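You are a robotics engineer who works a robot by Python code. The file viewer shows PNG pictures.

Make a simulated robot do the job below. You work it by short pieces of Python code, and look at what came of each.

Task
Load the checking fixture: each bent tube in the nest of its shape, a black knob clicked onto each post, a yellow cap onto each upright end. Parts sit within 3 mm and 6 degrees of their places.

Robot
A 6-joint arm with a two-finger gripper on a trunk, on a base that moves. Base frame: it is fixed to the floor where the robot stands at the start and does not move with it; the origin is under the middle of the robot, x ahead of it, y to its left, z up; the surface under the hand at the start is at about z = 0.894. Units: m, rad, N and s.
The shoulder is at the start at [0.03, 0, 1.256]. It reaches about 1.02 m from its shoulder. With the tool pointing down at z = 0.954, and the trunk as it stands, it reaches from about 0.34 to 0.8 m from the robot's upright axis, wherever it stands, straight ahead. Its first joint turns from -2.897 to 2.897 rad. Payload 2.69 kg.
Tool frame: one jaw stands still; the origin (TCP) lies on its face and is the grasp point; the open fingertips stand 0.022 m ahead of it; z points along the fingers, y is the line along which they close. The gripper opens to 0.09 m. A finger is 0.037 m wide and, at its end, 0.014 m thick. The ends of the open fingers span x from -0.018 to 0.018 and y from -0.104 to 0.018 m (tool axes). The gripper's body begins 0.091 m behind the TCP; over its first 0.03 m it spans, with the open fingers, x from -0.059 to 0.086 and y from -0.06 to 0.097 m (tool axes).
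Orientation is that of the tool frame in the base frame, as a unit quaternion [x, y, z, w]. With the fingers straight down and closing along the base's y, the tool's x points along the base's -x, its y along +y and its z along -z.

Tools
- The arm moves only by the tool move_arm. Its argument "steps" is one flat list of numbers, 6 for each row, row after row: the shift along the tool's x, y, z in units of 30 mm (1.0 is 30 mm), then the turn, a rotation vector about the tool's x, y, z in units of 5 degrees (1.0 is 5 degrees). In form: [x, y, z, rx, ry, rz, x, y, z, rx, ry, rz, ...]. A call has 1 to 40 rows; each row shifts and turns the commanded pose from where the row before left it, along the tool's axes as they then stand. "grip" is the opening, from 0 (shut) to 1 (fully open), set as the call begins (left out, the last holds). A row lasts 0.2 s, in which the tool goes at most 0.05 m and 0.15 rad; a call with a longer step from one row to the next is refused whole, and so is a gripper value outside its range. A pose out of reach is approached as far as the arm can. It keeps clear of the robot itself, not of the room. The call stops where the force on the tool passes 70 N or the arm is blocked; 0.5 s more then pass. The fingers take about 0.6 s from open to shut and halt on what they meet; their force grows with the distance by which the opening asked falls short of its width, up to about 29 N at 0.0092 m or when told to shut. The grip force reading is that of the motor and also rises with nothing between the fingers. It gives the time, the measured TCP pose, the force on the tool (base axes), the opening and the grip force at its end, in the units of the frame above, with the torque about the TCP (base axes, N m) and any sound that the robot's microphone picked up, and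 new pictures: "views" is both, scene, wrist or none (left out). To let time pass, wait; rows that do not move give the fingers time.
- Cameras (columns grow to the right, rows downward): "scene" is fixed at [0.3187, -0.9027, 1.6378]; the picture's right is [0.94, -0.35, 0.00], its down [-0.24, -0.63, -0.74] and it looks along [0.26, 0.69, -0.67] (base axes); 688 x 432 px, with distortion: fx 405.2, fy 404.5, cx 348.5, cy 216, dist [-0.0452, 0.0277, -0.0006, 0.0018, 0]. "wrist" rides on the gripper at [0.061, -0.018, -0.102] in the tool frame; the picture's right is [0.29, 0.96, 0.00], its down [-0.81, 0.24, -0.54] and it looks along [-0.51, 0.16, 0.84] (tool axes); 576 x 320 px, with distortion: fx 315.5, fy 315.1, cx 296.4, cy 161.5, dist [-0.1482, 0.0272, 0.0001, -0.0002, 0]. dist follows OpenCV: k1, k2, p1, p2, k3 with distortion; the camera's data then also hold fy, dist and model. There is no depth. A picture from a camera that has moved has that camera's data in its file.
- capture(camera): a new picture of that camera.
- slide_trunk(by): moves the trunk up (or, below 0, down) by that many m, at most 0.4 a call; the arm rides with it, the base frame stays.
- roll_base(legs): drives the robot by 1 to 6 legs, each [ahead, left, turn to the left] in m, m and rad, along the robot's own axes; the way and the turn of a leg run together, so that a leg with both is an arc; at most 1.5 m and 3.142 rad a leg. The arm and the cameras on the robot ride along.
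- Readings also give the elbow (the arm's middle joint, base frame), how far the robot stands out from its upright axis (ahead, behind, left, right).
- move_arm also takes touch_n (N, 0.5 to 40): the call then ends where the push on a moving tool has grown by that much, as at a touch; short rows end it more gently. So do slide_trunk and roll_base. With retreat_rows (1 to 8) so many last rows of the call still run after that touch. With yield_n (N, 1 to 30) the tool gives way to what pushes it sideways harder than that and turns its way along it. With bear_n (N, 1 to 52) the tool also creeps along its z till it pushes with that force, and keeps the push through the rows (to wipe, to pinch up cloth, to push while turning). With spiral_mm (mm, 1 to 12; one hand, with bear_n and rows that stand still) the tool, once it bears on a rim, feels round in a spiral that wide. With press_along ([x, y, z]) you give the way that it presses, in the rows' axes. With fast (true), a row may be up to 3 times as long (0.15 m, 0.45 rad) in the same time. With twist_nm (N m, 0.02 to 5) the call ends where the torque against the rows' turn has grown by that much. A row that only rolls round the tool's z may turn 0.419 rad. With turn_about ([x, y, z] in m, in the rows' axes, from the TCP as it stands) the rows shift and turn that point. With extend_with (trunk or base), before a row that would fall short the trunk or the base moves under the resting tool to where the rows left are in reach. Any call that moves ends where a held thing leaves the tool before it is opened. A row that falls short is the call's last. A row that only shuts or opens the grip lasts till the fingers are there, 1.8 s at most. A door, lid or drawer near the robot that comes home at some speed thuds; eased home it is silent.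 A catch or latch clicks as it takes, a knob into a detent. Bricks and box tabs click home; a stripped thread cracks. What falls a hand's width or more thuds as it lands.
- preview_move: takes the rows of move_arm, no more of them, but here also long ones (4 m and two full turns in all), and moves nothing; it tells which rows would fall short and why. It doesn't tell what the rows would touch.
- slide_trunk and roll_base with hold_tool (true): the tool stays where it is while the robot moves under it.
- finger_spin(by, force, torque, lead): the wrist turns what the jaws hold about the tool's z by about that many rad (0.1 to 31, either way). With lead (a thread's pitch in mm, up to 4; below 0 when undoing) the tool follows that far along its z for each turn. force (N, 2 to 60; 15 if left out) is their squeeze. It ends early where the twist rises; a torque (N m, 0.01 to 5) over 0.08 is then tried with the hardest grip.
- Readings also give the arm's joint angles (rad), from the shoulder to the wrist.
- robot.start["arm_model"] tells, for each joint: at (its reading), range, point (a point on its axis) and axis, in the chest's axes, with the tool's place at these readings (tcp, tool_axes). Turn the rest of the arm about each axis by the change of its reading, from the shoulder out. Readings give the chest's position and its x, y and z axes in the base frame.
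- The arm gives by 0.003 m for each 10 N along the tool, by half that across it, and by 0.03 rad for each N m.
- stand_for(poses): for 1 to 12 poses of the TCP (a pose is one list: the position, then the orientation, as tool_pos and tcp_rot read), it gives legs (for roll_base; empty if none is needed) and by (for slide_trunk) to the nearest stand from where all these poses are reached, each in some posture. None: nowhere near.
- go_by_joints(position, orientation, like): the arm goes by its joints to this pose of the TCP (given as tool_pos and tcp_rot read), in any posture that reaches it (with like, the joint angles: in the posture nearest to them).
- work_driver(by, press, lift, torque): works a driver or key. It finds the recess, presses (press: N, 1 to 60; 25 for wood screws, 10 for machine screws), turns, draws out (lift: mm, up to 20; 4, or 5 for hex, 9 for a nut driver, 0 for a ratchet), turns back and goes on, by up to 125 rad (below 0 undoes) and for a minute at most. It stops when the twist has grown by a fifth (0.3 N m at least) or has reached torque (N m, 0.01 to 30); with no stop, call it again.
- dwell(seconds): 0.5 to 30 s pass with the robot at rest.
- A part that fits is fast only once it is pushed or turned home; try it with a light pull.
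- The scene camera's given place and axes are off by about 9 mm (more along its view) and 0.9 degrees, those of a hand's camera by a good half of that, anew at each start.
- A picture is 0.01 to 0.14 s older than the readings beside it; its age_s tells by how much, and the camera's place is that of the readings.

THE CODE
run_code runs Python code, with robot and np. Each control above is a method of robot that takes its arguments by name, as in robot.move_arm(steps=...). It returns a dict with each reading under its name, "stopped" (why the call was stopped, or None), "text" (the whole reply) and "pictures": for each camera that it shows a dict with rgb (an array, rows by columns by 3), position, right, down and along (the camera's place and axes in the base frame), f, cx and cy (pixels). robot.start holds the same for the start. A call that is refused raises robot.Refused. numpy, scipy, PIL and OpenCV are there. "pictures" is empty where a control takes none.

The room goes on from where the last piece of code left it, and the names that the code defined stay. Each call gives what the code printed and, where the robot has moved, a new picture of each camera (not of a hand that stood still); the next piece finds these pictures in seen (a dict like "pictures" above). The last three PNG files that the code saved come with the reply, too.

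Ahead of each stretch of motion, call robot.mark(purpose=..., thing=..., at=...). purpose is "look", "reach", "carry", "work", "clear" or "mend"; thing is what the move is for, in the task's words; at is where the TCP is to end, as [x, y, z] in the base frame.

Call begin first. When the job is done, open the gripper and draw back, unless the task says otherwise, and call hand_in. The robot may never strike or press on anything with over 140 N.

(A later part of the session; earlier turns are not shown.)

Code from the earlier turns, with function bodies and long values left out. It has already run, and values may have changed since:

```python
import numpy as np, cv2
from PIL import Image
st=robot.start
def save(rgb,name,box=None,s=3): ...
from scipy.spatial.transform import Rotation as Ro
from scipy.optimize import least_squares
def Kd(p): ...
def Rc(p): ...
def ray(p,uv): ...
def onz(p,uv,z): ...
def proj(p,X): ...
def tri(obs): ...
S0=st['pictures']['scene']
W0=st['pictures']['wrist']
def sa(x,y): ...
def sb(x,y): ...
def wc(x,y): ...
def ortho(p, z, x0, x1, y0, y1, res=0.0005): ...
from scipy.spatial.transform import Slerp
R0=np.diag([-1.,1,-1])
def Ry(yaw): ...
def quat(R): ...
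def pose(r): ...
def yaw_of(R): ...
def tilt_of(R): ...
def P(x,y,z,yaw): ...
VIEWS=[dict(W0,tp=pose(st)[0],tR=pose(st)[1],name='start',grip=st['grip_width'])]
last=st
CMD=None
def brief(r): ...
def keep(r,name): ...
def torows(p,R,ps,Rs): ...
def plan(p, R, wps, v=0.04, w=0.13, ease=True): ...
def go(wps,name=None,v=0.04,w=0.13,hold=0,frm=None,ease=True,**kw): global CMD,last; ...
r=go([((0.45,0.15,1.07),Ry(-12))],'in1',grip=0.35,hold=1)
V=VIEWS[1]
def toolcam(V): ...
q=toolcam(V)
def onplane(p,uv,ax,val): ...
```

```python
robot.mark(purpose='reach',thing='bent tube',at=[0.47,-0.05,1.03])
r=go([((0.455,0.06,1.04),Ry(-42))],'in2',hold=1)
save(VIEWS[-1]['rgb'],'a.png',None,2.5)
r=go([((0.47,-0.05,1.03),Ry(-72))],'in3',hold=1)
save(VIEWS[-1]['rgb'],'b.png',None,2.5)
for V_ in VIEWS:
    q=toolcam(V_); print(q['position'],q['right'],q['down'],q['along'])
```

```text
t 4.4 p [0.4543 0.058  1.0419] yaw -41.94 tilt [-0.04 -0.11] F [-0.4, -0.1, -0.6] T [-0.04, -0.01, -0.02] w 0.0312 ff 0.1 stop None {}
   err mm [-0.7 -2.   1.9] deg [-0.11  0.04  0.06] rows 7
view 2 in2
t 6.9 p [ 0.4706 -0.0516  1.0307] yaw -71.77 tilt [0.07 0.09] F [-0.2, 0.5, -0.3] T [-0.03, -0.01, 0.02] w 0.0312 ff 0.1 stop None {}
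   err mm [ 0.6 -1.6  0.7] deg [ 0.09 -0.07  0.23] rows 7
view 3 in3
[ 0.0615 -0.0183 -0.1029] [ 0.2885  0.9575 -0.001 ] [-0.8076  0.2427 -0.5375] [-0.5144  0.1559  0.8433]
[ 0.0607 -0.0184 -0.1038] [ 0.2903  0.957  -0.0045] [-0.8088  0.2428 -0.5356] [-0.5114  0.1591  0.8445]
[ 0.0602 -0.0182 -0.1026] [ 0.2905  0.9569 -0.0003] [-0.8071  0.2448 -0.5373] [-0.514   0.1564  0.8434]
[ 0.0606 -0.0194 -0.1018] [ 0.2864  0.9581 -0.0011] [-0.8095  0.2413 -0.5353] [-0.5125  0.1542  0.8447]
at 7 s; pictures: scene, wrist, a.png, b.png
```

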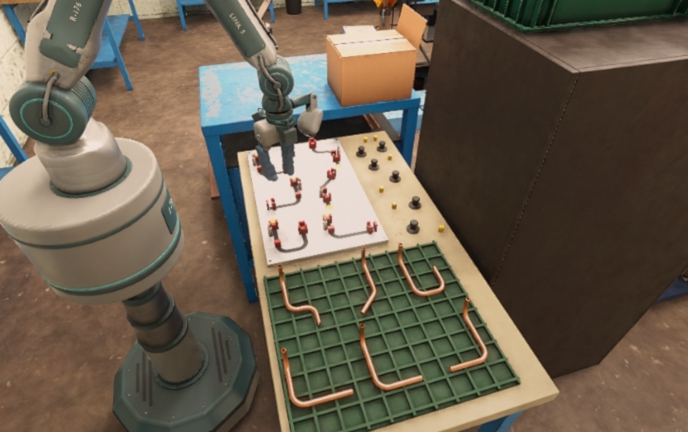

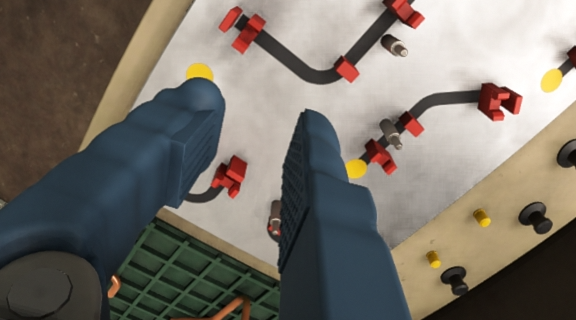

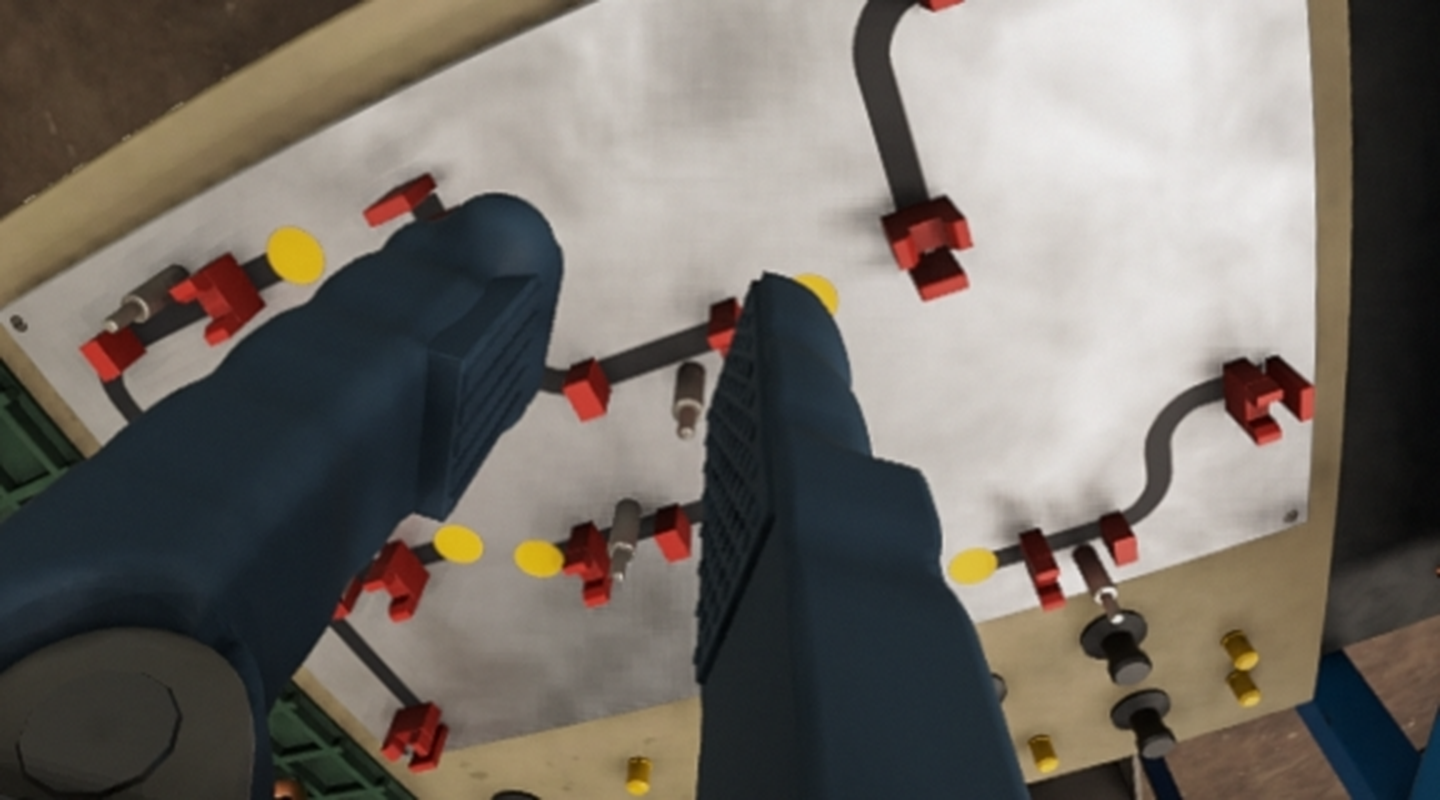

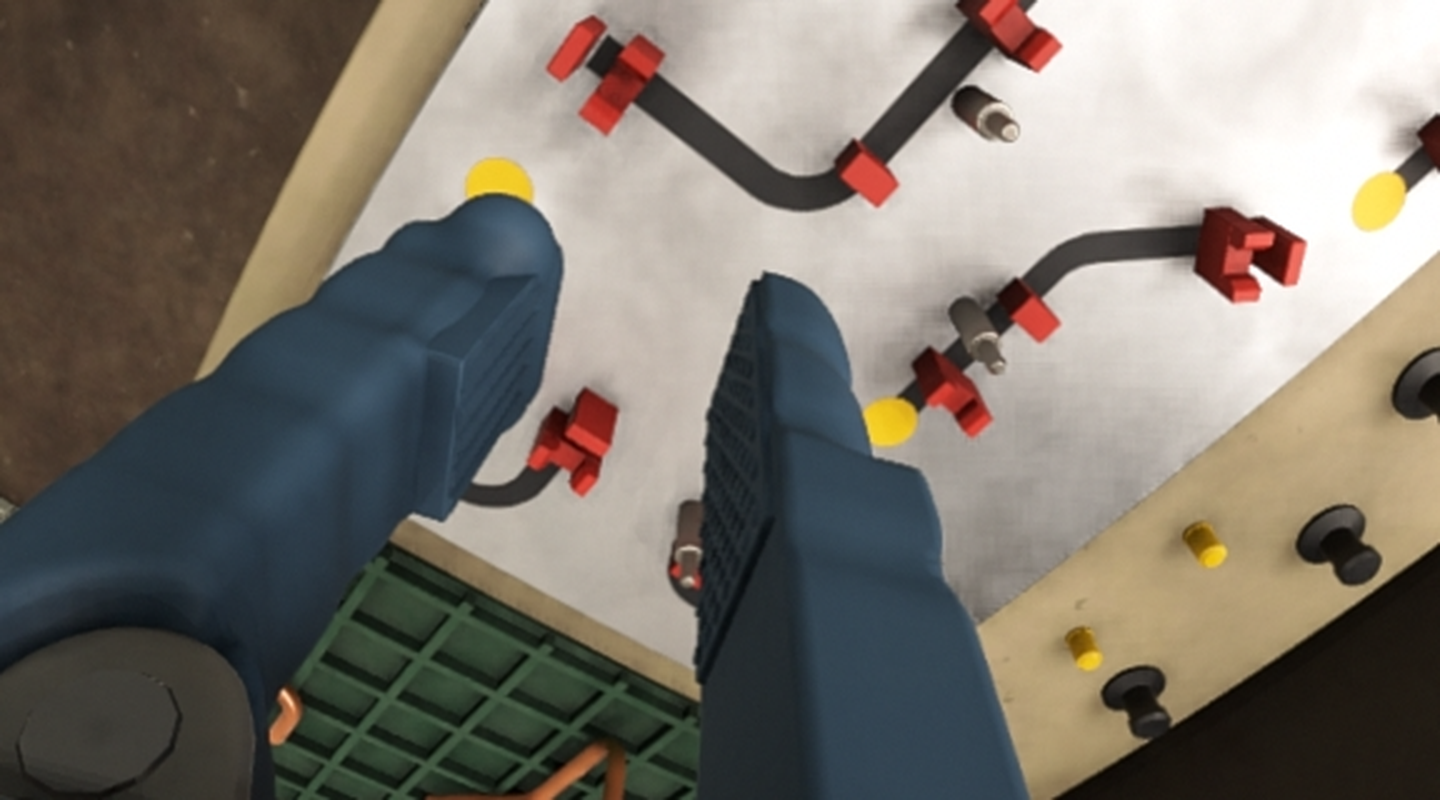

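```python
MP=np.array([0.0608,-0.0184,-0.1027]); 
Ms=[np.stack([toolcam(v)[k] for k in('right','down','along')],1) for v in VIEWS]
MR=Ro.from_matrix(Ms).mean().as_matrix()
for v in VIEWS:
    Rt=Rc(v)@MR.T; print(v['name'],v['position']-Rt@MP,'%.2f'%yaw_of(Rt),tilt_of(Rt).round(2),'| read',v['tp'],'%.2f'%yaw_of(v['tR']),tilt_of(v['tR']).round(2))
from scipy import ndimage as ndi
def yellow_blobs(v,minA=25):
    a=v['rgb'].astype(float); yv=(np.minimum(a[...,0],a[...,1]*1.2)-a[...,2])/(a[...,0]+20)
    m=(yv>0.5)&(a[...,0]>110)&(a[...,1]>0.65*a[...,0]); L,n=ndi.label(m); out=[]
    for i in range(1,n+1):
        ys,xs=np.nonzero(L==i)
        if len(xs)>=minA: out.append((xs.mean(),ys.mean(),len(xs)))
    return out
for i,v in enumerate(VIEWS):
    for b in yellow_blobs(v): print(i,np.round(b,1),onz(v,b[:2],0.894))
ims=[ortho(v,0.894,0.35,0.86,-0.3,0.3,0.0008) for v in VIEWS]
Image.fromarray(np.vstack([np.hstack(ims[:2]),np.hstack(ims[2:])])).save('a.png')
```

```text
start [0.498  0.192  1.1944] -0.03 [-0.03 -0.13] | read [0.4986 0.192  1.1941] 0.00 [-0.11 -0.11]
in1 [0.4494 0.149  1.0713] -11.98 [-0.08  0.04] | read [0.4494 0.1487 1.0703] -12.06 [-0.01 -0.11]
in2 [0.4549 0.0577 1.0419] -41.85 [-0.02 -0.2 ] | read [0.4543 0.058  1.0419] -41.94 [-0.04 -0.11]
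in3 [ 0.4695 -0.0521  1.0297] -71.92 [-0.01  0.14] | read [ 0.4706 -0.0516  1.0307] -71.77 [0.07 0.09]
0 [ 53.2  16.1 171. ] [ 0.5589 -0.119   0.894 ]
0 [190.   15.9 182. ] [0.5182 0.0629 0.894 ]
0 [ 72.9  37.1 147. ] [ 0.5808 -0.0907  0.894 ]
0 [188.8 126.  114. ] [0.6688 0.0819 0.894 ]
0 [ 96.9 148.   87. ] [ 0.7483 -0.0591  0.894 ]
0 [177.  211.1  53. ] [0.8391 0.0792 0.894 ]
0 [247.2 213.2  48. ] [0.8063 0.1974 0.894 ]
0 [243.3 227.   42. ] [0.8403 0.1973 0.894 ]
1 [ 31.6   9.1 350. ] [ 0.4201 -0.0928  0.894 ]
1 [375.9  45.9 424. ] [0.4379 0.2184 0.894 ]
1 [ 46.  138.4 209. ] [ 0.5556 -0.1194  0.894 ]
1 [ 70.  152.7  64. ] [ 0.5722 -0.0939  0.894 ]
1 [225.1 226.2 146. ] [0.6641 0.0799 0.894 ]
1 [130.6 258.5  97. ] [ 0.7427 -0.0588  0.894 ]
1 [229.5 305.5  55. ] [0.8375 0.0774 0.894 ]
2 [117.6 101.9 387. ] [ 0.4183 -0.0999  0.894 ]
2 [327.7 115.6  99. ] [0.5106 0.0614 0.894 ]
2 [182.8 217.3 220. ] [ 0.555  -0.1262  0.894 ]
2 [215.3 222.9 216. ] [ 0.5766 -0.0973  0.894 ]
2 [389.1 226.  179. ] [0.662 0.074 0.894]
2 [497.6 263.8  52. ] [0.7988 0.1895 0.894 ]
2 [499.2 278.4  36. ] [0.8351 0.1904 0.894 ]
2 [418.4 304.7  40. ] [0.8366 0.0722 0.894 ]
2 [255.8 311.5  90. ] [ 0.7476 -0.1433  0.894 ]
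3 [199.   71.6 309. ] [ 0.4109 -0.099   0.894 ]
3 [551.5  79.8 301. ] [0.6517 0.0684 0.894 ]
3 [355.9 167.9 321. ] [ 0.5685 -0.0984  0.894 ]
3 [483.1 218.6 157. ] [ 0.7284 -0.0683  0.894 ]
3 [433.7 259.5 159. ] [ 0.7315 -0.1436  0.894 ]
at 7 s; pictures: a.png
```

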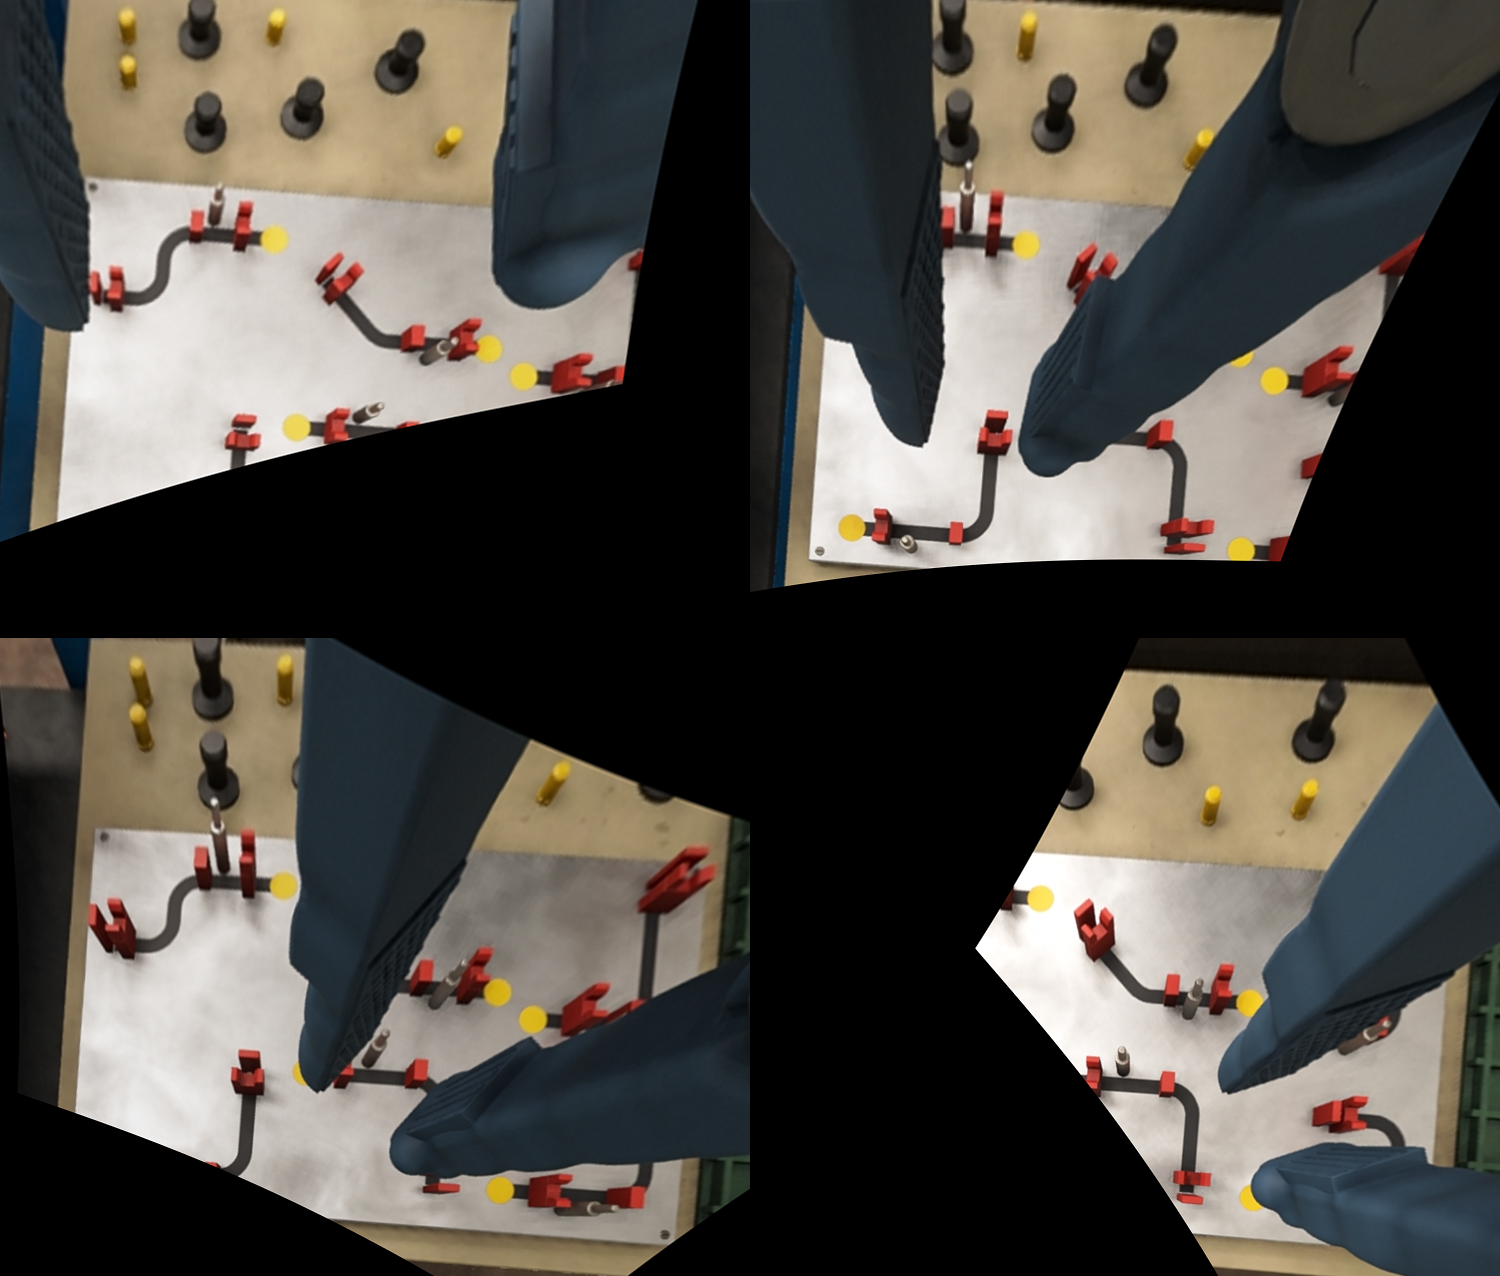

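```python
def samp(img,uv):
    uv=np.asarray(uv,float); return ndi.map_coordinates(img,[uv[...,1],uv[...,0]],order=1,mode='nearest')
def disc_fit(v,uv0,z=0.894,r=0.0102,show=False):
    a=v['rgb'].astype(float); Y=(a[...,0]+a[...,1])/2-a[...,2]
    c=onz(v,uv0,z); B=a[...,2]; 
    for it in range(4):
        th=np.linspace(0,2*np.pi,72,endpoint=False); d=np.c_[np.cos(th),np.sin(th),0*th]
        rs=np.linspace(r-0.004,r+0.004,41); pts=[]
        for k in range(72):
            X=c+d[k]*rs[:,None]; uv=proj(v,X)
            if uv[:,0].min()<1 or uv[:,0].max()>574 or uv[:,1].min()<1 or uv[:,1].max()>318: continue
            b=samp(B,uv); y=samp(Y,uv); rr=samp(a[...,0],uv)
            if y[:4].mean()<80 or b[-4:].mean()<120 or abs(y[-4:].mean())>30: continue
            lo,hi=b[:5].mean(),b[-5:].mean(); f=np.clip((b-lo)/(hi-lo),0,1)
            pts.append(c+d[k]*(rs[0]+(1-f).sum()/41*0.0082-0.0001))
        pts=np.array(pts)
        if len(pts)<12: return None
        s=least_squares(lambda q:np.r_[np.linalg.norm(pts[:,:2]-q[:2],axis=1)-q[2],(q[2]-r)*(0.1 if len(pts)>45 else 5)],[c[0],c[1],r],loss='soft_l1',f_scale=2e-4)
        c=np.r_[s.x[:2],z]
    return proj(v,c),s.x[2],len(pts),s.fun.std()
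DN={'dLs':(0.436,0.216),'dS':(0.662,0.077),'dJ':(0.575,-0.095),'dLl':(0.555,-0.122),'dLm':(0.514,0.061),'dU':(0.417,-0.098)}
OBS={}
for i,v in enumerate(VIEWS):
    for b in yellow_blobs(v,60):
        X=onz(v,b[:2],0.894)
        for n,c in DN.items():
            if np.linalg.norm(X[:2]-c)<0.014:
                f=disc_fit(v,b[:2])
                if f: print(i,n,f[0].round(2),'r %.4f n %d sd %.5f'%f[1:]); 
                if f and f[2]>=25: OBS[(i,n)]=f[0]
def sheet(items,name,half=14,s=9,cols=6):
    tiles=[]
    for lab,v,uv in items:
        M=np.array([[1/s,0,uv[0]-half],[0,1/s,uv[1]-half]])
        t=cv2.warpAffine(v['rgb'],M,(2*half*s,2*half*s),flags=cv2.INTER_CUBIC|cv2.WARP_INVERSE_MAP)
        t=np.ascontiguousarray(t); cv2.drawMarker(t,(half*s,half*s),(0,255,0),cv2.MARKER_CROSS,9,1)
        cv2.putText(t,lab,(3,14),0,0.45,(0,255,255),1); tiles.append(t)
    while len(tiles)%cols: tiles.append(0*tiles[0])
    Image.fromarray(np.vstack([np.hstack(tiles[i:i+cols]) for i in range(0,len(tiles),cols)])).save(name)
man={(0,'sc1'):wc(696,433),(2,'sc1'):wc(1290,516),(1,'sc2'):wc(1023,72),(2,'sc3'):wc(18,323),
 (0,'pS'):wc(535,393),(1,'pS'):wc(654,658),(2,'pS'):wc(1117,618),(0,'pJ'):wc(231,117),(2,'pJ'):wc(618,577),(3,'pJ'):wc(997,367),
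 (0,'pLm'):wc(343,43),(2,'pLm'):wc(686,433),(3,'pLm'):wc(1010,131),(1,'pLs'):wc(825,74),(2,'pU'):wc(110,327),(3,'pLl'):wc(689,581)}
sheet([(f'{i} {n}',VIEWS[i],uv) for (i,n),uv in man.items()],'a.png')
```

```text
0 dLl [53.6 16.3] r 0.0106 n 62 sd 0.00022
0 dLm [190.18  16.02] r 0.0107 n 63 sd 0.00036
0 dJ [73.06 37.27] r 0.0105 n 60 sd 0.00007
0 dS [188.07 125.76] r 0.0106 n 62 sd 0.00021
1 dU [31.84  8.63] r 0.0105 n 37 sd 0.00030
1 dLs [376.3   46.16] r 0.0105 n 63 sd 0.00032
1 dLl [ 46.32 138.44] r 0.0104 n 60 sd 0.00010
1 dJ [ 73.28 156.66] r 0.0102 n 28 sd 0.00032
1 dS [224.74 226.36] r 0.0105 n 62 sd 0.00020
2 dU [117.82 102.03] r 0.0106 n 53 sd 0.00015
2 dLm [322.9  120.28] r 0.0102 n 23 sd 0.00015
2 dLl [182.94 217.22] r 0.0104 n 50 sd 0.00008
2 dJ [214.96 222.99] r 0.0102 n 36 sd 0.00008
2 dS [388.89 226.1 ] r 0.0105 n 62 sd 0.00024
3 dU [199.25  76.29] r 0.0106 n 41 sd 0.00030
3 dS [551.22  80.27] r 0.0104 n 64 sd 0.00043
3 dJ [354.87 168.45] r 0.0103 n 41 sd 0.00023
at 7 s; pictures: a.png
```

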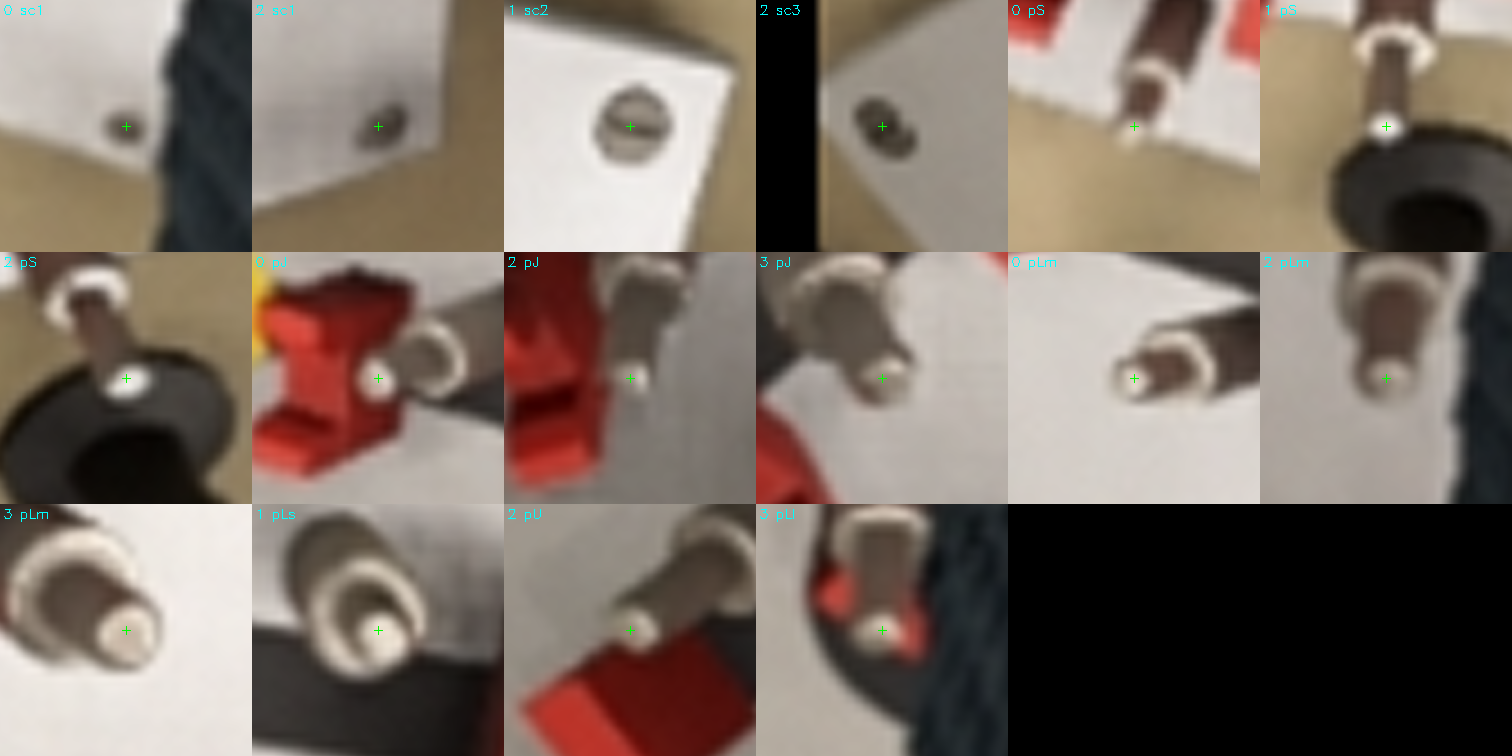

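```python
adj={(0,'sc1'):(-1,2),(2,'sc1'):(3,0),(1,'sc2'):(2,0),(2,'sc3'):(3,3),(0,'pS'):(-4,7),(1,'pS'):(0,2),(2,'pS'):(2,4),(0,'pJ'):(-2,2),(2,'pJ'):(2,3),(3,'pJ'):(2,2),(0,'pLm'):(-2,3),(2,'pLm'):(1,3),(3,'pLm'):(3,4),(1,'pLs'):(3,4),(2,'pU'):(3,0),(3,'pLl'):(-1,4)}
for k,uv in man.items(): OBS[k]=np.array(uv)+np.array(adj[k])/9
del OBS[(1,'dJ')]
def prior_pose(v):
    Rt=Rc(v)@MR.T; p=v['position']-Rt@MP
    Rm=Ro.from_matrix([Rt,v['tR']]).mean().as_matrix()
    return (v['position']-Rm@MP+v['tp'])/2,Rm
MOUNT=np.zeros(6); DP={}
def cam(i,mount=None,dp=None):
    v=VIEWS[i]; m=MOUNT if mount is None else mount
    if 'pp' not in v: v['pp']=prior_pose(v)
    p,R=v['pp']; d=DP.get(i,np.zeros(6)) if dp is None else dp
    p=p+d[:3]; R=Ro.from_rotvec(d[3:]).as_matrix()@R
    C=R@Ro.from_rotvec(m[3:]).as_matrix()@MR
    return dict(rgb=v['rgb'],f=v['f'],fy=v['fy'],cx=v['cx'],cy=v['cy'],dist=v['dist'],position=p+R@(MP+m[:3]),right=C[:,0],down=C[:,1],along=C[:,2],tp=p,tR=R)
PT={}; ZP=0.894
def ba(zprior=(0.894,0.002),verbose=True,sig=0.3):
    global MOUNT,ZP
    names=sorted({n for _,n in OBS}); vs=sorted({i for i,_ in OBS})
    grp=lambda n:'plate' if n[0]=='d' or n[:2]=='sc' else ('post' if n[0]=='p' else None)
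    x0=list(MOUNT)+[ZP,ZP+0.045]
    for n in names:
        if n not in PT:
            o=[(cam(i),uv) for (i,m),uv in OBS.items() if m==n]
            PT[n]=onz(o[0][0],o[0][1],ZP if grp(n)=='plate' else ZP+0.045) if (grp(n) or len(o)<2) else tri(o)[0]
        x0+=list(PT[n])
    x0+=[0.]*6*len(vs); x0=np.array(x0); nn=len(names)
    byv={i:[(names.index(n),uv) for (j,n),uv in OBS.items() if j==i] for i in vs}
    def f(x):
        X=x[8:8+3*nn].reshape(-1,3); D=x[8+3*nn:].reshape(-1,6); r=[]
        for k,i in enumerate(vs):
            c=cam(i,x[:6],D[k]); idx=[a for a,_ in byv[i]]
            r.append(((proj(c,X[idx]).reshape(-1,2)-np.array([b for _,b in byv[i]]))/sig).ravel())
        r.append((D/np.array([4e-4]*3+[1.2e-3]*3)).ravel())
        r.append(x[:6]/np.array([4e-3]*3+[8e-3]*3)); r.append([(x[6]-zprior[0])/zprior[1]])
        r.append([(X[k,2]-(x[6] if grp(n)=='plate' else x[7]))/1e-4 for k,n in enumerate(names) if grp(n)])
        return np.concatenate(r)
    s=least_squares(f,x0,x_scale=1e-3,loss='soft_l1',f_scale=2.0); x=s.x
    sd=np.sqrt(np.diag(np.linalg.pinv(s.jac.T@s.jac)))
    MOUNT=x[:6].copy(); ZP=x[6]
    for k,n in enumerate(names): PT[n]=x[8+3*k:11+3*k].copy()
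    for k,i in enumerate(vs): DP[i]=x[8+3*nn+6*k:14+3*nn+6*k].copy()
    print('mount mm',(x[:3]*1e3).round(2),'+-',(sd[:3]*1e3).round(2),'deg',np.degrees(x[3:6]).round(2),'+-',np.degrees(sd[3:6]).round(2),'zplate %.4f +- %.4f post %.4f'%(x[6],sd[6],x[7]))
    res={k:proj(cam(k[0]),PT[k[1]])-uv for k,uv in OBS.items()}
    print('rms px %.2f'%np.sqrt(np.mean(np.square(list(res.values())))),{k:v.round(1) for k,v in res.items() if np.linalg.norm(v)>0.8})
    if verbose:
        for k,n in enumerate(names): print(n,PT[n],(sd[8+3*k:11+3*k]*1e3).round(1))
        for i in vs: print(i,(DP[i][:3]*1e3).round(2),np.degrees(DP[i][3:]).round(2))
ba()
ba(zprior=(0.894,0.02),verbose=False)
ba(verbose=False)
```

```text
mount mm [ 7.27 -1.38 -5.26] +- [1.18 1.15 2.41] deg [-0.28  0.8   0.01] +- [0.12 0.14 0.33] zplate 0.8928 +- 0.0020 post 0.9331
rms px 0.10 {}
dJ [ 0.5689 -0.0917  0.8928] [2. 2. 2.]
dLl [ 0.5468 -0.1199  0.8928] [2.  2.1 2. ]
dLm [0.5061 0.0624 0.8928] [1.4 1.4 2. ]
dLs [0.4287 0.2224 0.8928] [1.4 1.3 2. ]
dS [0.6569 0.0808 0.8928] [2.1 2.2 2. ]
dU [ 0.4097 -0.0945  0.8928] [1.3 1.5 2. ]
pJ [ 0.5613 -0.0412  0.9331] [1.8 1.8 2.1]
pLl [ 0.5318 -0.1682  0.9331] [2.1 2.2 2.1]
pLm [0.5145 0.0122 0.9331] [1.4 1.5 2.1]
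pLs [0.4131 0.174  0.9331] [1.1 1.1 2.1]
pS [0.6731 0.1293 0.9331] [2.1 2.3 2.1]
pU [ 0.3943 -0.1434  0.9331] [1.5 1.9 2.1]
sc1 [0.6988 0.2267 0.8928] [2.4 2.5 2. ]
sc2 [0.4098 0.2486 0.8928] [1.4 1.3 2. ]
sc3 [ 0.3735 -0.2259  0.8928] [1.8 2.5 2. ]
0 [-0.04 -0.09 -0.15] [-0.    0.03  0.  ]
1 [0.22 0.08 0.48] [-0.02 -0.04  0.03]
2 [-0.38  0.04 -0.48] [ 0.04  0.03 -0.02]
3 [ 0.18 -0.02  0.2 ] [-0.01 -0.02 -0.01]
mount mm [ 7.01 -1.04 -0.22] +- [1.2  1.18 3.93] deg [-0.25  0.8   0.01] +- [0.12 0.14 0.33] zplate 0.8871 +- 0.0042 post 0.9275
rms px 0.10 {}
mount mm [ 7.27 -1.38 -5.26] +- [1.18 1.15 2.41] deg [-0.28  0.8   0.01] +- [0.12 0.14 0.33] zplate 0.8928 +- 0.0020 post 0.9331
rms px 0.10 {}
at 7 s; pictures: none, as the robot has not moved
```

```python
def zoom(v,c,half,s,name=None,grid=True):
    hx,hy=(half,half) if np.isscalar(half) else half
    x0,y0=int(c[0]-hx),int(c[1]-hy)
    M=np.array([[1/s,0,x0],[0,1/s,y0]])
    t=np.ascontiguousarray(cv2.warpAffine(v['rgb'],M,(2*hx*s,2*hy*s),flags=cv2.INTER_CUBIC|cv2.WARP_INVERSE_MAP))
    if grid:
        for x in range((x0//10+1)*10,x0+2*hx,10): cv2.line(t,((x-x0)*s,0),((x-x0)*s,6),(0,255,255)); cv2.putText(t,str(x),((x-x0)*s-12,18),0,0.4,(0,160,255),1)
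        for y in range((y0//10+1)*10,y0+2*hy,10): cv2.line(t,(0,(y-y0)*s),(6,(y-y0)*s),(0,255,255)); cv2.putText(t,str(y),(8,(y-y0)*s+4),0,0.4,(0,160,255),1)
    if name: Image.fromarray(t).save(name)
    return t,(x0,y0,s)
ims=[ortho(cam(i),ZP,0.36,0.72,-0.27,0.28,0.0007) for i in range(4)]
Image.fromarray(np.vstack([np.hstack(ims[:2]),np.hstack(ims[2:])])).save('a.png')
t1,a1=zoom(VIEWS[1],(245,115),25,14);t2,a2=zoom(VIEWS[2],(370,99),25,14)
t3,a3=zoom(VIEWS[3],(242,30),28,12);t4,a4=zoom(VIEWS[3],(500,102),28,12)
print(a1,a2,a3,a4)
Image.fromarray(np.hstack([t1,t2])).save('b.png');Image.fromarray(np.hstack([t3,t4])).save('c.png')
```

```text
(220, 90, 14) (345, 74, 14) (214, 2, 12) (472, 74, 12)
at 7 s; pictures: a.png, b.png, c.png
```

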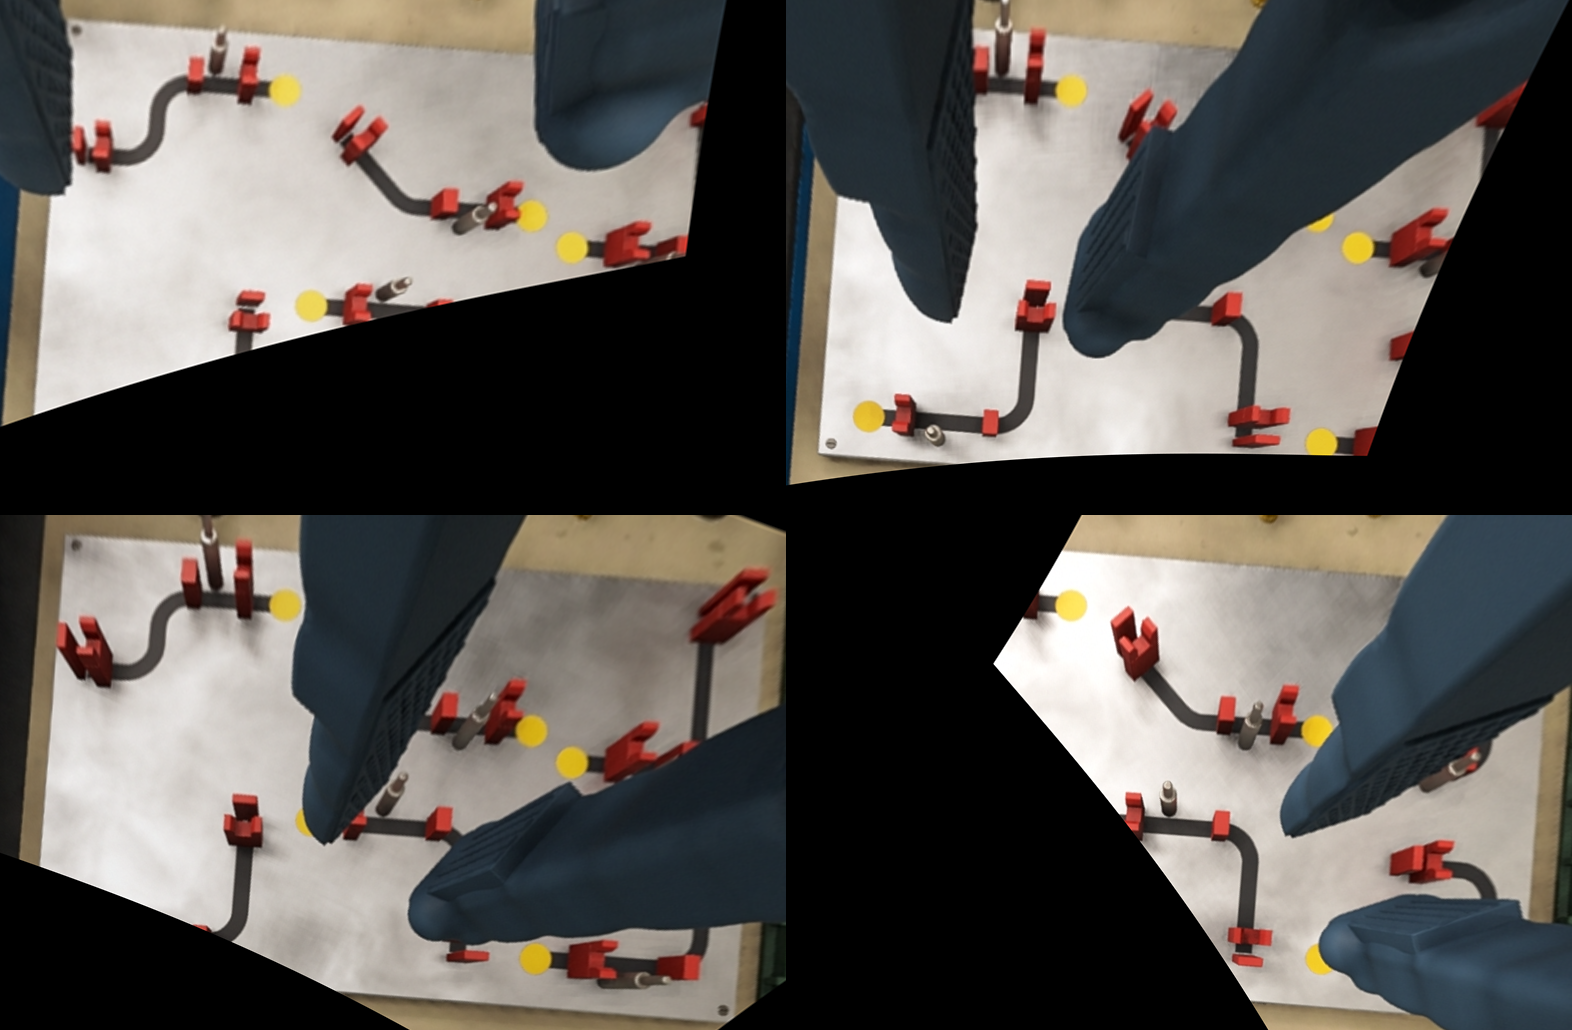

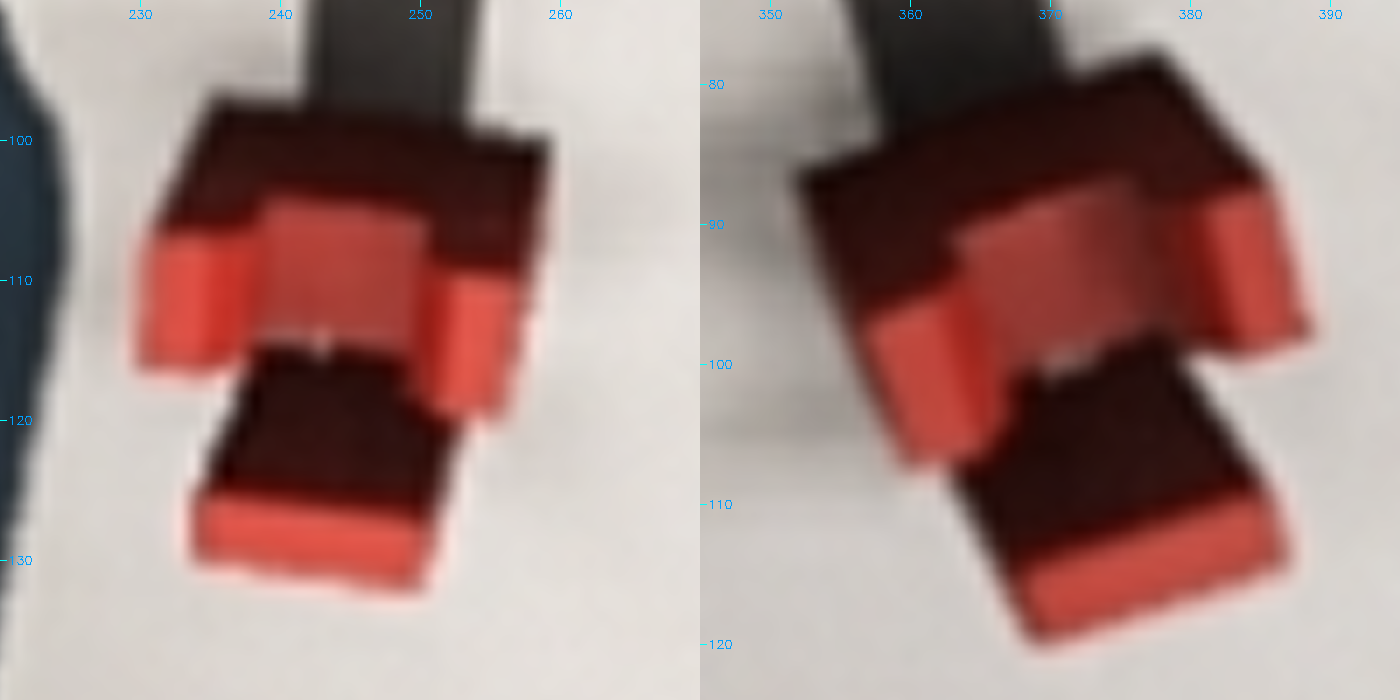

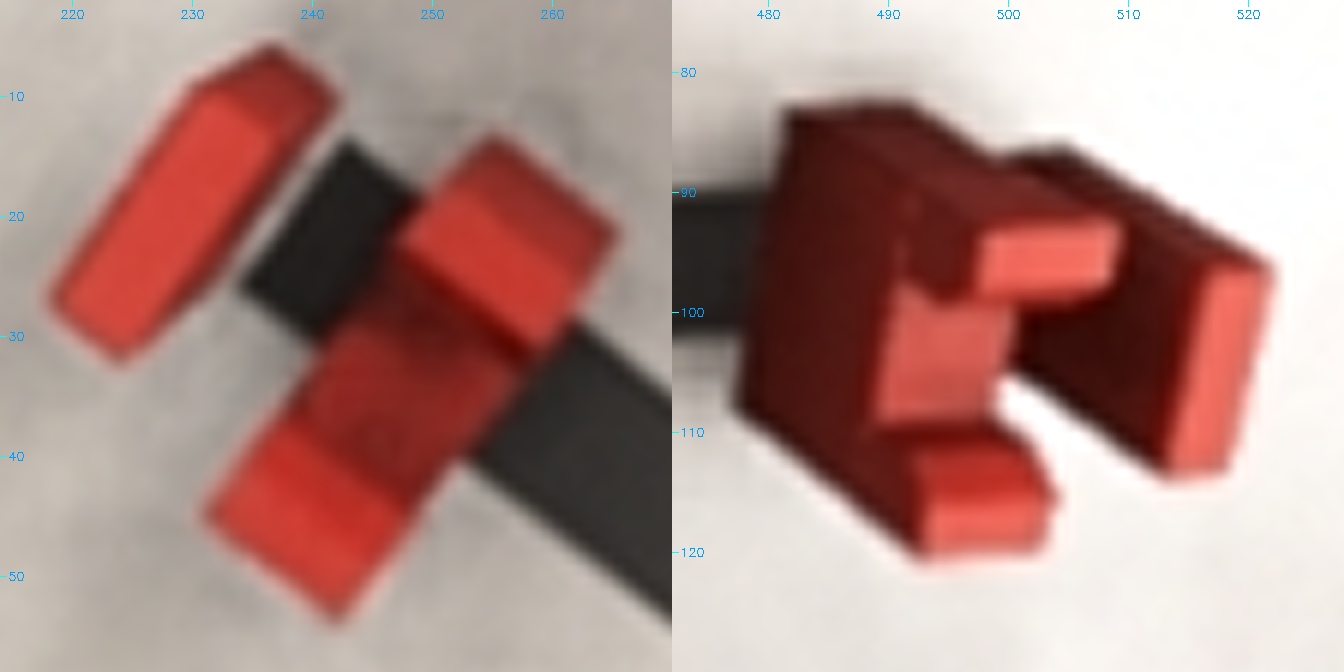

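```python
def zp(a,x,y,off=0): return (a[0]+(x-off)/a[2],a[1]+y/a[2])
C=[cam(i) for i in range(4)]
pairs={'baseL':((212,95),(796,176)),'baseR':((553,138),(1160,45)),'slotL':((262,196),(952,235)),'slotR':((430,220),(1135,175)),
 'topLnear':((148,232),(864,323)),'topLin':((198,236),(922,300)),'topRin':((468,268),(1208,200)),'topRnear':((525,275),(1270,182)),'topLfar':((133,370),(903,470)),'topRfar':((502,422),(1314,337)),
 'stopL':((195,493),(1013,572)),'stopR':((433,522),(1270,495)),'stopLf':((190,560),(1036,650)),'stopRf':((424,595),(1293,567))}
for n,(p1,p2) in pairs.items():
    X,e=tri([(C[1],zp(a1,*p1)),(C[2],zp(a2,*p2,700))]); print(n,X,'h %.1f'%((X[2]-ZP)*1e3),e)
for n,o in {'rest Lm':[(2,wc(590,402)),(3,wc(868,178))],'rest J':[(0,wc(287,138)),(2,wc(674,543)),(3,wc(1037,320))],'shoulderS':[(1,wc(656,636)),(2,wc(1105,596))],
 'knobtop':[(0,wc(534,477)),(1,wc(666,710)),(2,wc(1131,669))],'knobfl':[(0,wc(541,456)),(1,wc(668,679)),(2,wc(1113,634))]}.items():
    X,e=tri([(C[i],uv) for i,uv in o]); print(n,X,'h %.1f'%((X[2]-ZP)*1e3),e)
d=PT['sc2']-PT['sc3'];print(np.linalg.norm(d),np.degrees(np.arctan2(d[1],d[0]))-90);d=PT['sc1']-PT['sc2'];print(np.linalg.norm(d),np.degrees(np.arctan2(d[1],d[0])))
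```

```text
baseL [0.4866 0.0972 0.8952] h 2.4 [array([-0. ,  0.2]), array([-0.1, -0.2])]
baseR [0.4889 0.1202 0.8929] h 0.1 [array([-0. ,  0.2]), array([-0.1, -0.2])]
slotL [0.4863 0.1034 0.9139] h 21.0 [array([-0. ,  0.3]), array([-0.1, -0.3])]
slotR [0.4876 0.1141 0.9129] h 20.1 [array([-0. ,  0.4]), array([-0.1, -0.4])]
topLnear [0.4872 0.0969 0.9189] h 26.0 [array([-0. ,  0.2]), array([-0.1, -0.2])]
topLin [0.4868 0.1002 0.9199] h 27.0 [array([-0. ,  0.2]), array([-0.1, -0.3])]
topRin [0.4891 0.117  0.9167] h 23.9 [array([-0. ,  0.3]), array([-0.1, -0.3])]
topRnear [0.4897 0.1206 0.9162] h 23.3 [array([-0. ,  0.4]), array([-0.2, -0.5])]
topLfar [0.4962 0.0959 0.9195] h 26.7 [array([ 0., -0.]), array([0., 0.])]
topRfar [0.4982 0.1196 0.9197] h 26.8 [array([-0. ,  0.1]), array([-0. , -0.1])]
stopL [0.5051 0.0996 0.9186] h 25.7 [array([-0.,  0.]), array([-0., -0.])]
stopR [0.5076 0.1149 0.9164] h 23.5 [array([-0.1,  0.4]), array([-0.1, -0.4])]
stopLf [0.51   0.0993 0.9189] h 26.1 [array([-0. ,  0.2]), array([-0.1, -0.2])]
stopRf [0.5118 0.1146 0.9182] h 25.3 [array([-0. ,  0.1]), array([-0. , -0.1])]
rest Lm [ 0.5005 -0.0221  0.9082] h 15.4 [array([-1.1, -0.9]), array([1.7, 0.4])]
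rest J [ 0.5751 -0.026   0.907 ] h 14.1 [array([-0.8,  0.5]), array([ 0.3, -0.2]), array([-0.4, -1.1])]
shoulderS [0.673  0.1291 0.9193] h 26.5 [array([-0.1,  0.2]), array([-0. , -0.2])]
knobtop [0.7536 0.1353 0.9028] h 9.9 [array([ 0.1, -0.2]), array([0.2, 0.5]), array([-0.4, -0.2])]
knobfl [0.7539 0.1349 0.8797] h -13.1 [array([-0. , -0.1]), array([ 0.2, -0.1]), array([-0.1,  0.3])]
0.47594693138235666 -4.373685527102296
0.2898312355469116 -4.334041887814732
at 7 s; pictures: none, as the robot has not moved
```

```python
def path2d(legs,turns,R,step=0.003,s0=0.0):
    # local frame: starts at origin heading +x ; legs are corner-to-corner lengths
    pts=[];tg=[];p=np.zeros(2);h=0.;cut=s0
    for i,L in enumerate(legs):
        d=np.array([np.cos(h),np.sin(h)]); t=R*np.tan(abs(turns[i])/2) if i<len(turns) else 0
        n=NSEG[0]
        for s in np.linspace(cut,L-t,n): pts.append(p+d*s);tg.append(d)
        if i<len(turns):
            sg=np.sign(turns[i]); nrm=np.array([-d[1],d[0]])*sg; c=p+d*(L-t)+nrm*R
            for a in np.linspace(0,abs(turns[i]),NSEG[1]+2)[1:-1]:
                pts.append(c-nrm*R*np.cos(a)+d*R*np.sin(a)); tg.append(d*np.cos(a)+nrm*np.sin(a))
            p=p+d*L;h+=turns[i];cut=t
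    return np.array(pts),np.array(tg)
NSEG=[24,8]
H=np.pi/2
SH={'Ls':dict(legs=[.11,.08],turns=[H],yaw=-94.35),'Lm':dict(legs=[.11,.08],turns=[-H],yaw=-94.35),'Ll':dict(legs=[.10,.11],turns=[H],yaw=-94.35),
    'U':dict(legs=[.125,.07,.065],turns=[H,H],yaw=-94.35),'S':dict(legs=[.088,.055,.05],turns=[H,-H],yaw=85.65),'J':dict(legs=[.088,.068],turns=[-H/2],yaw=85.65)}
def rot2(a): a=np.radians(a); return np.array([[np.cos(a),-np.sin(a)],[np.sin(a),np.cos(a)]])
def line_edges(c,P2,T2,z,w=0.005,rng=0.003):
    a=c['rgb'].astype(float); G=a[...,1]; out=[]
    ds=np.linspace(-rng,rng,31)
    for k,(p,t) in enumerate(zip(P2,T2)):
        n=np.array([-t[1],t[0]]); e=[]
        for sg in(1,-1):
            X=np.c_[p+n*sg*(w+ds)[:,None],np.full(31,z)]; uv=proj(c,X)
            if uv[:,0].min()<1 or uv[:,0].max()>574 or uv[:,1].min()<1 or uv[:,1].max()>318: break
            g=samp(G,uv);r=samp(a[...,0],uv);b=samp(a[...,2],uv)
            lo,hi=g[:4].mean(),g[-4:].mean()
            if lo>100 or hi<lo+60 or np.abs(r-g).max()>16 or (b-r).max()>8: break
            f=np.clip((g-lo)/(hi-lo),0,1); e.append(p+n*sg*(w+ds[0]+((1-f).sum()-.5)*(ds[1]-ds[0])))
        if len(e)==2: out.append((k,(e[0]+e[1])/2,np.linalg.norm(e[0]-e[1])))
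    return out
NEST={}
def fit_nest(n,views,Rb=0.022):
    sh=SH[n]; x=np.r_[PT['d'+n][:2],sh['yaw'],sh['legs'][:-1],Rb]
    def mk(x):
        p,t=path2d(list(x[3:-1])+[sh['legs'][-1]],sh['turns'],x[-1],s0=0.012); Q=rot2(x[2]); return p@Q.T+x[:2],t@Q.T
    for it in range(5):
        p,t=mk(x); E=sum([line_edges(cam(i),p,t,ZP,rng=0.0045 if it<3 else 0.003) for i in views],[])
        ks=np.array([e[0] for e in E]);Q=np.array([e[1] for e in E])
        def f(x):
            p,t=mk(x); d=Q-p[ks]; return np.r_[(d[:,0]*t[ks,1]-d[:,1]*t[ks,0])/2e-4,(x[:2]-PT['d'+n][:2])/1e-4,(x[-1]-Rb)/.003,(x[2]-sh['yaw'])/2,(x[3:-1]-sh['legs'][:-1])/.01]
        s=least_squares(f,x,loss='soft_l1',x_scale=1e-3); x=s.x
    print(n,x,'n',len(E),'w %.4f'%np.median([e[2] for e in E]),'rms %.2f'%(s.fun[:len(E)].std()*.2)); NEST[n]=x; return mk(x)
PP={n:fit_nest(n,range(4)) for n in SH}
ims=[]
for i in range(4):
    im=ortho(cam(i),ZP,0.36,0.72,-0.27,0.28,0.0007)
    for n,(p,t) in PP.items():
        for a in p: cv2.circle(im,(int(round((0.28-a[1])/0.0007)),int(round((0.72-a[0])/0.0007))),1,(0,255,0),-1)
    ims.append(im)
Image.fromarray(np.vstack([np.hstack(ims[:2]),np.hstack(ims[2:])])).save('a.png')
for n in SH: print(n,'post local',rot2(NEST[n][2]).T@(PT['p'+n][:2]-NEST[n][:2]))
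```

```text
Ls [  0.4288   0.2224 -94.3757   0.1088   0.022 ] n 64 w 0.0115 rms 0.16
Lm [  0.5062   0.0624 -94.2987   0.109    0.0222] n 77 w 0.0115 rms 0.06
Ll [  0.5468  -0.12   -94.1741   0.1      0.022 ] n 9 w 0.0113 rms 0.06
U [  0.4097  -0.0945 -94.397    0.125    0.0689   0.022 ] n 10 w 0.0116 rms 0.34
S [ 0.6569  0.0808 85.6382  0.0874  0.0553  0.022 ] n 126 w 0.0111 rms 0.10
J [ 0.5689 -0.0917 85.5922  0.0894  0.0231] n 56 w 0.0113 rms 0.06
Ls post local [ 0.0494 -0.012 ]
Lm post local [0.0494 0.0121]
Ll post local [ 0.0492 -0.0115]
U post local [ 0.05   -0.0116]
S post local [ 0.0497 -0.0124]
J post local [0.0498 0.0115]
at 7 s; pictures: a.png
```

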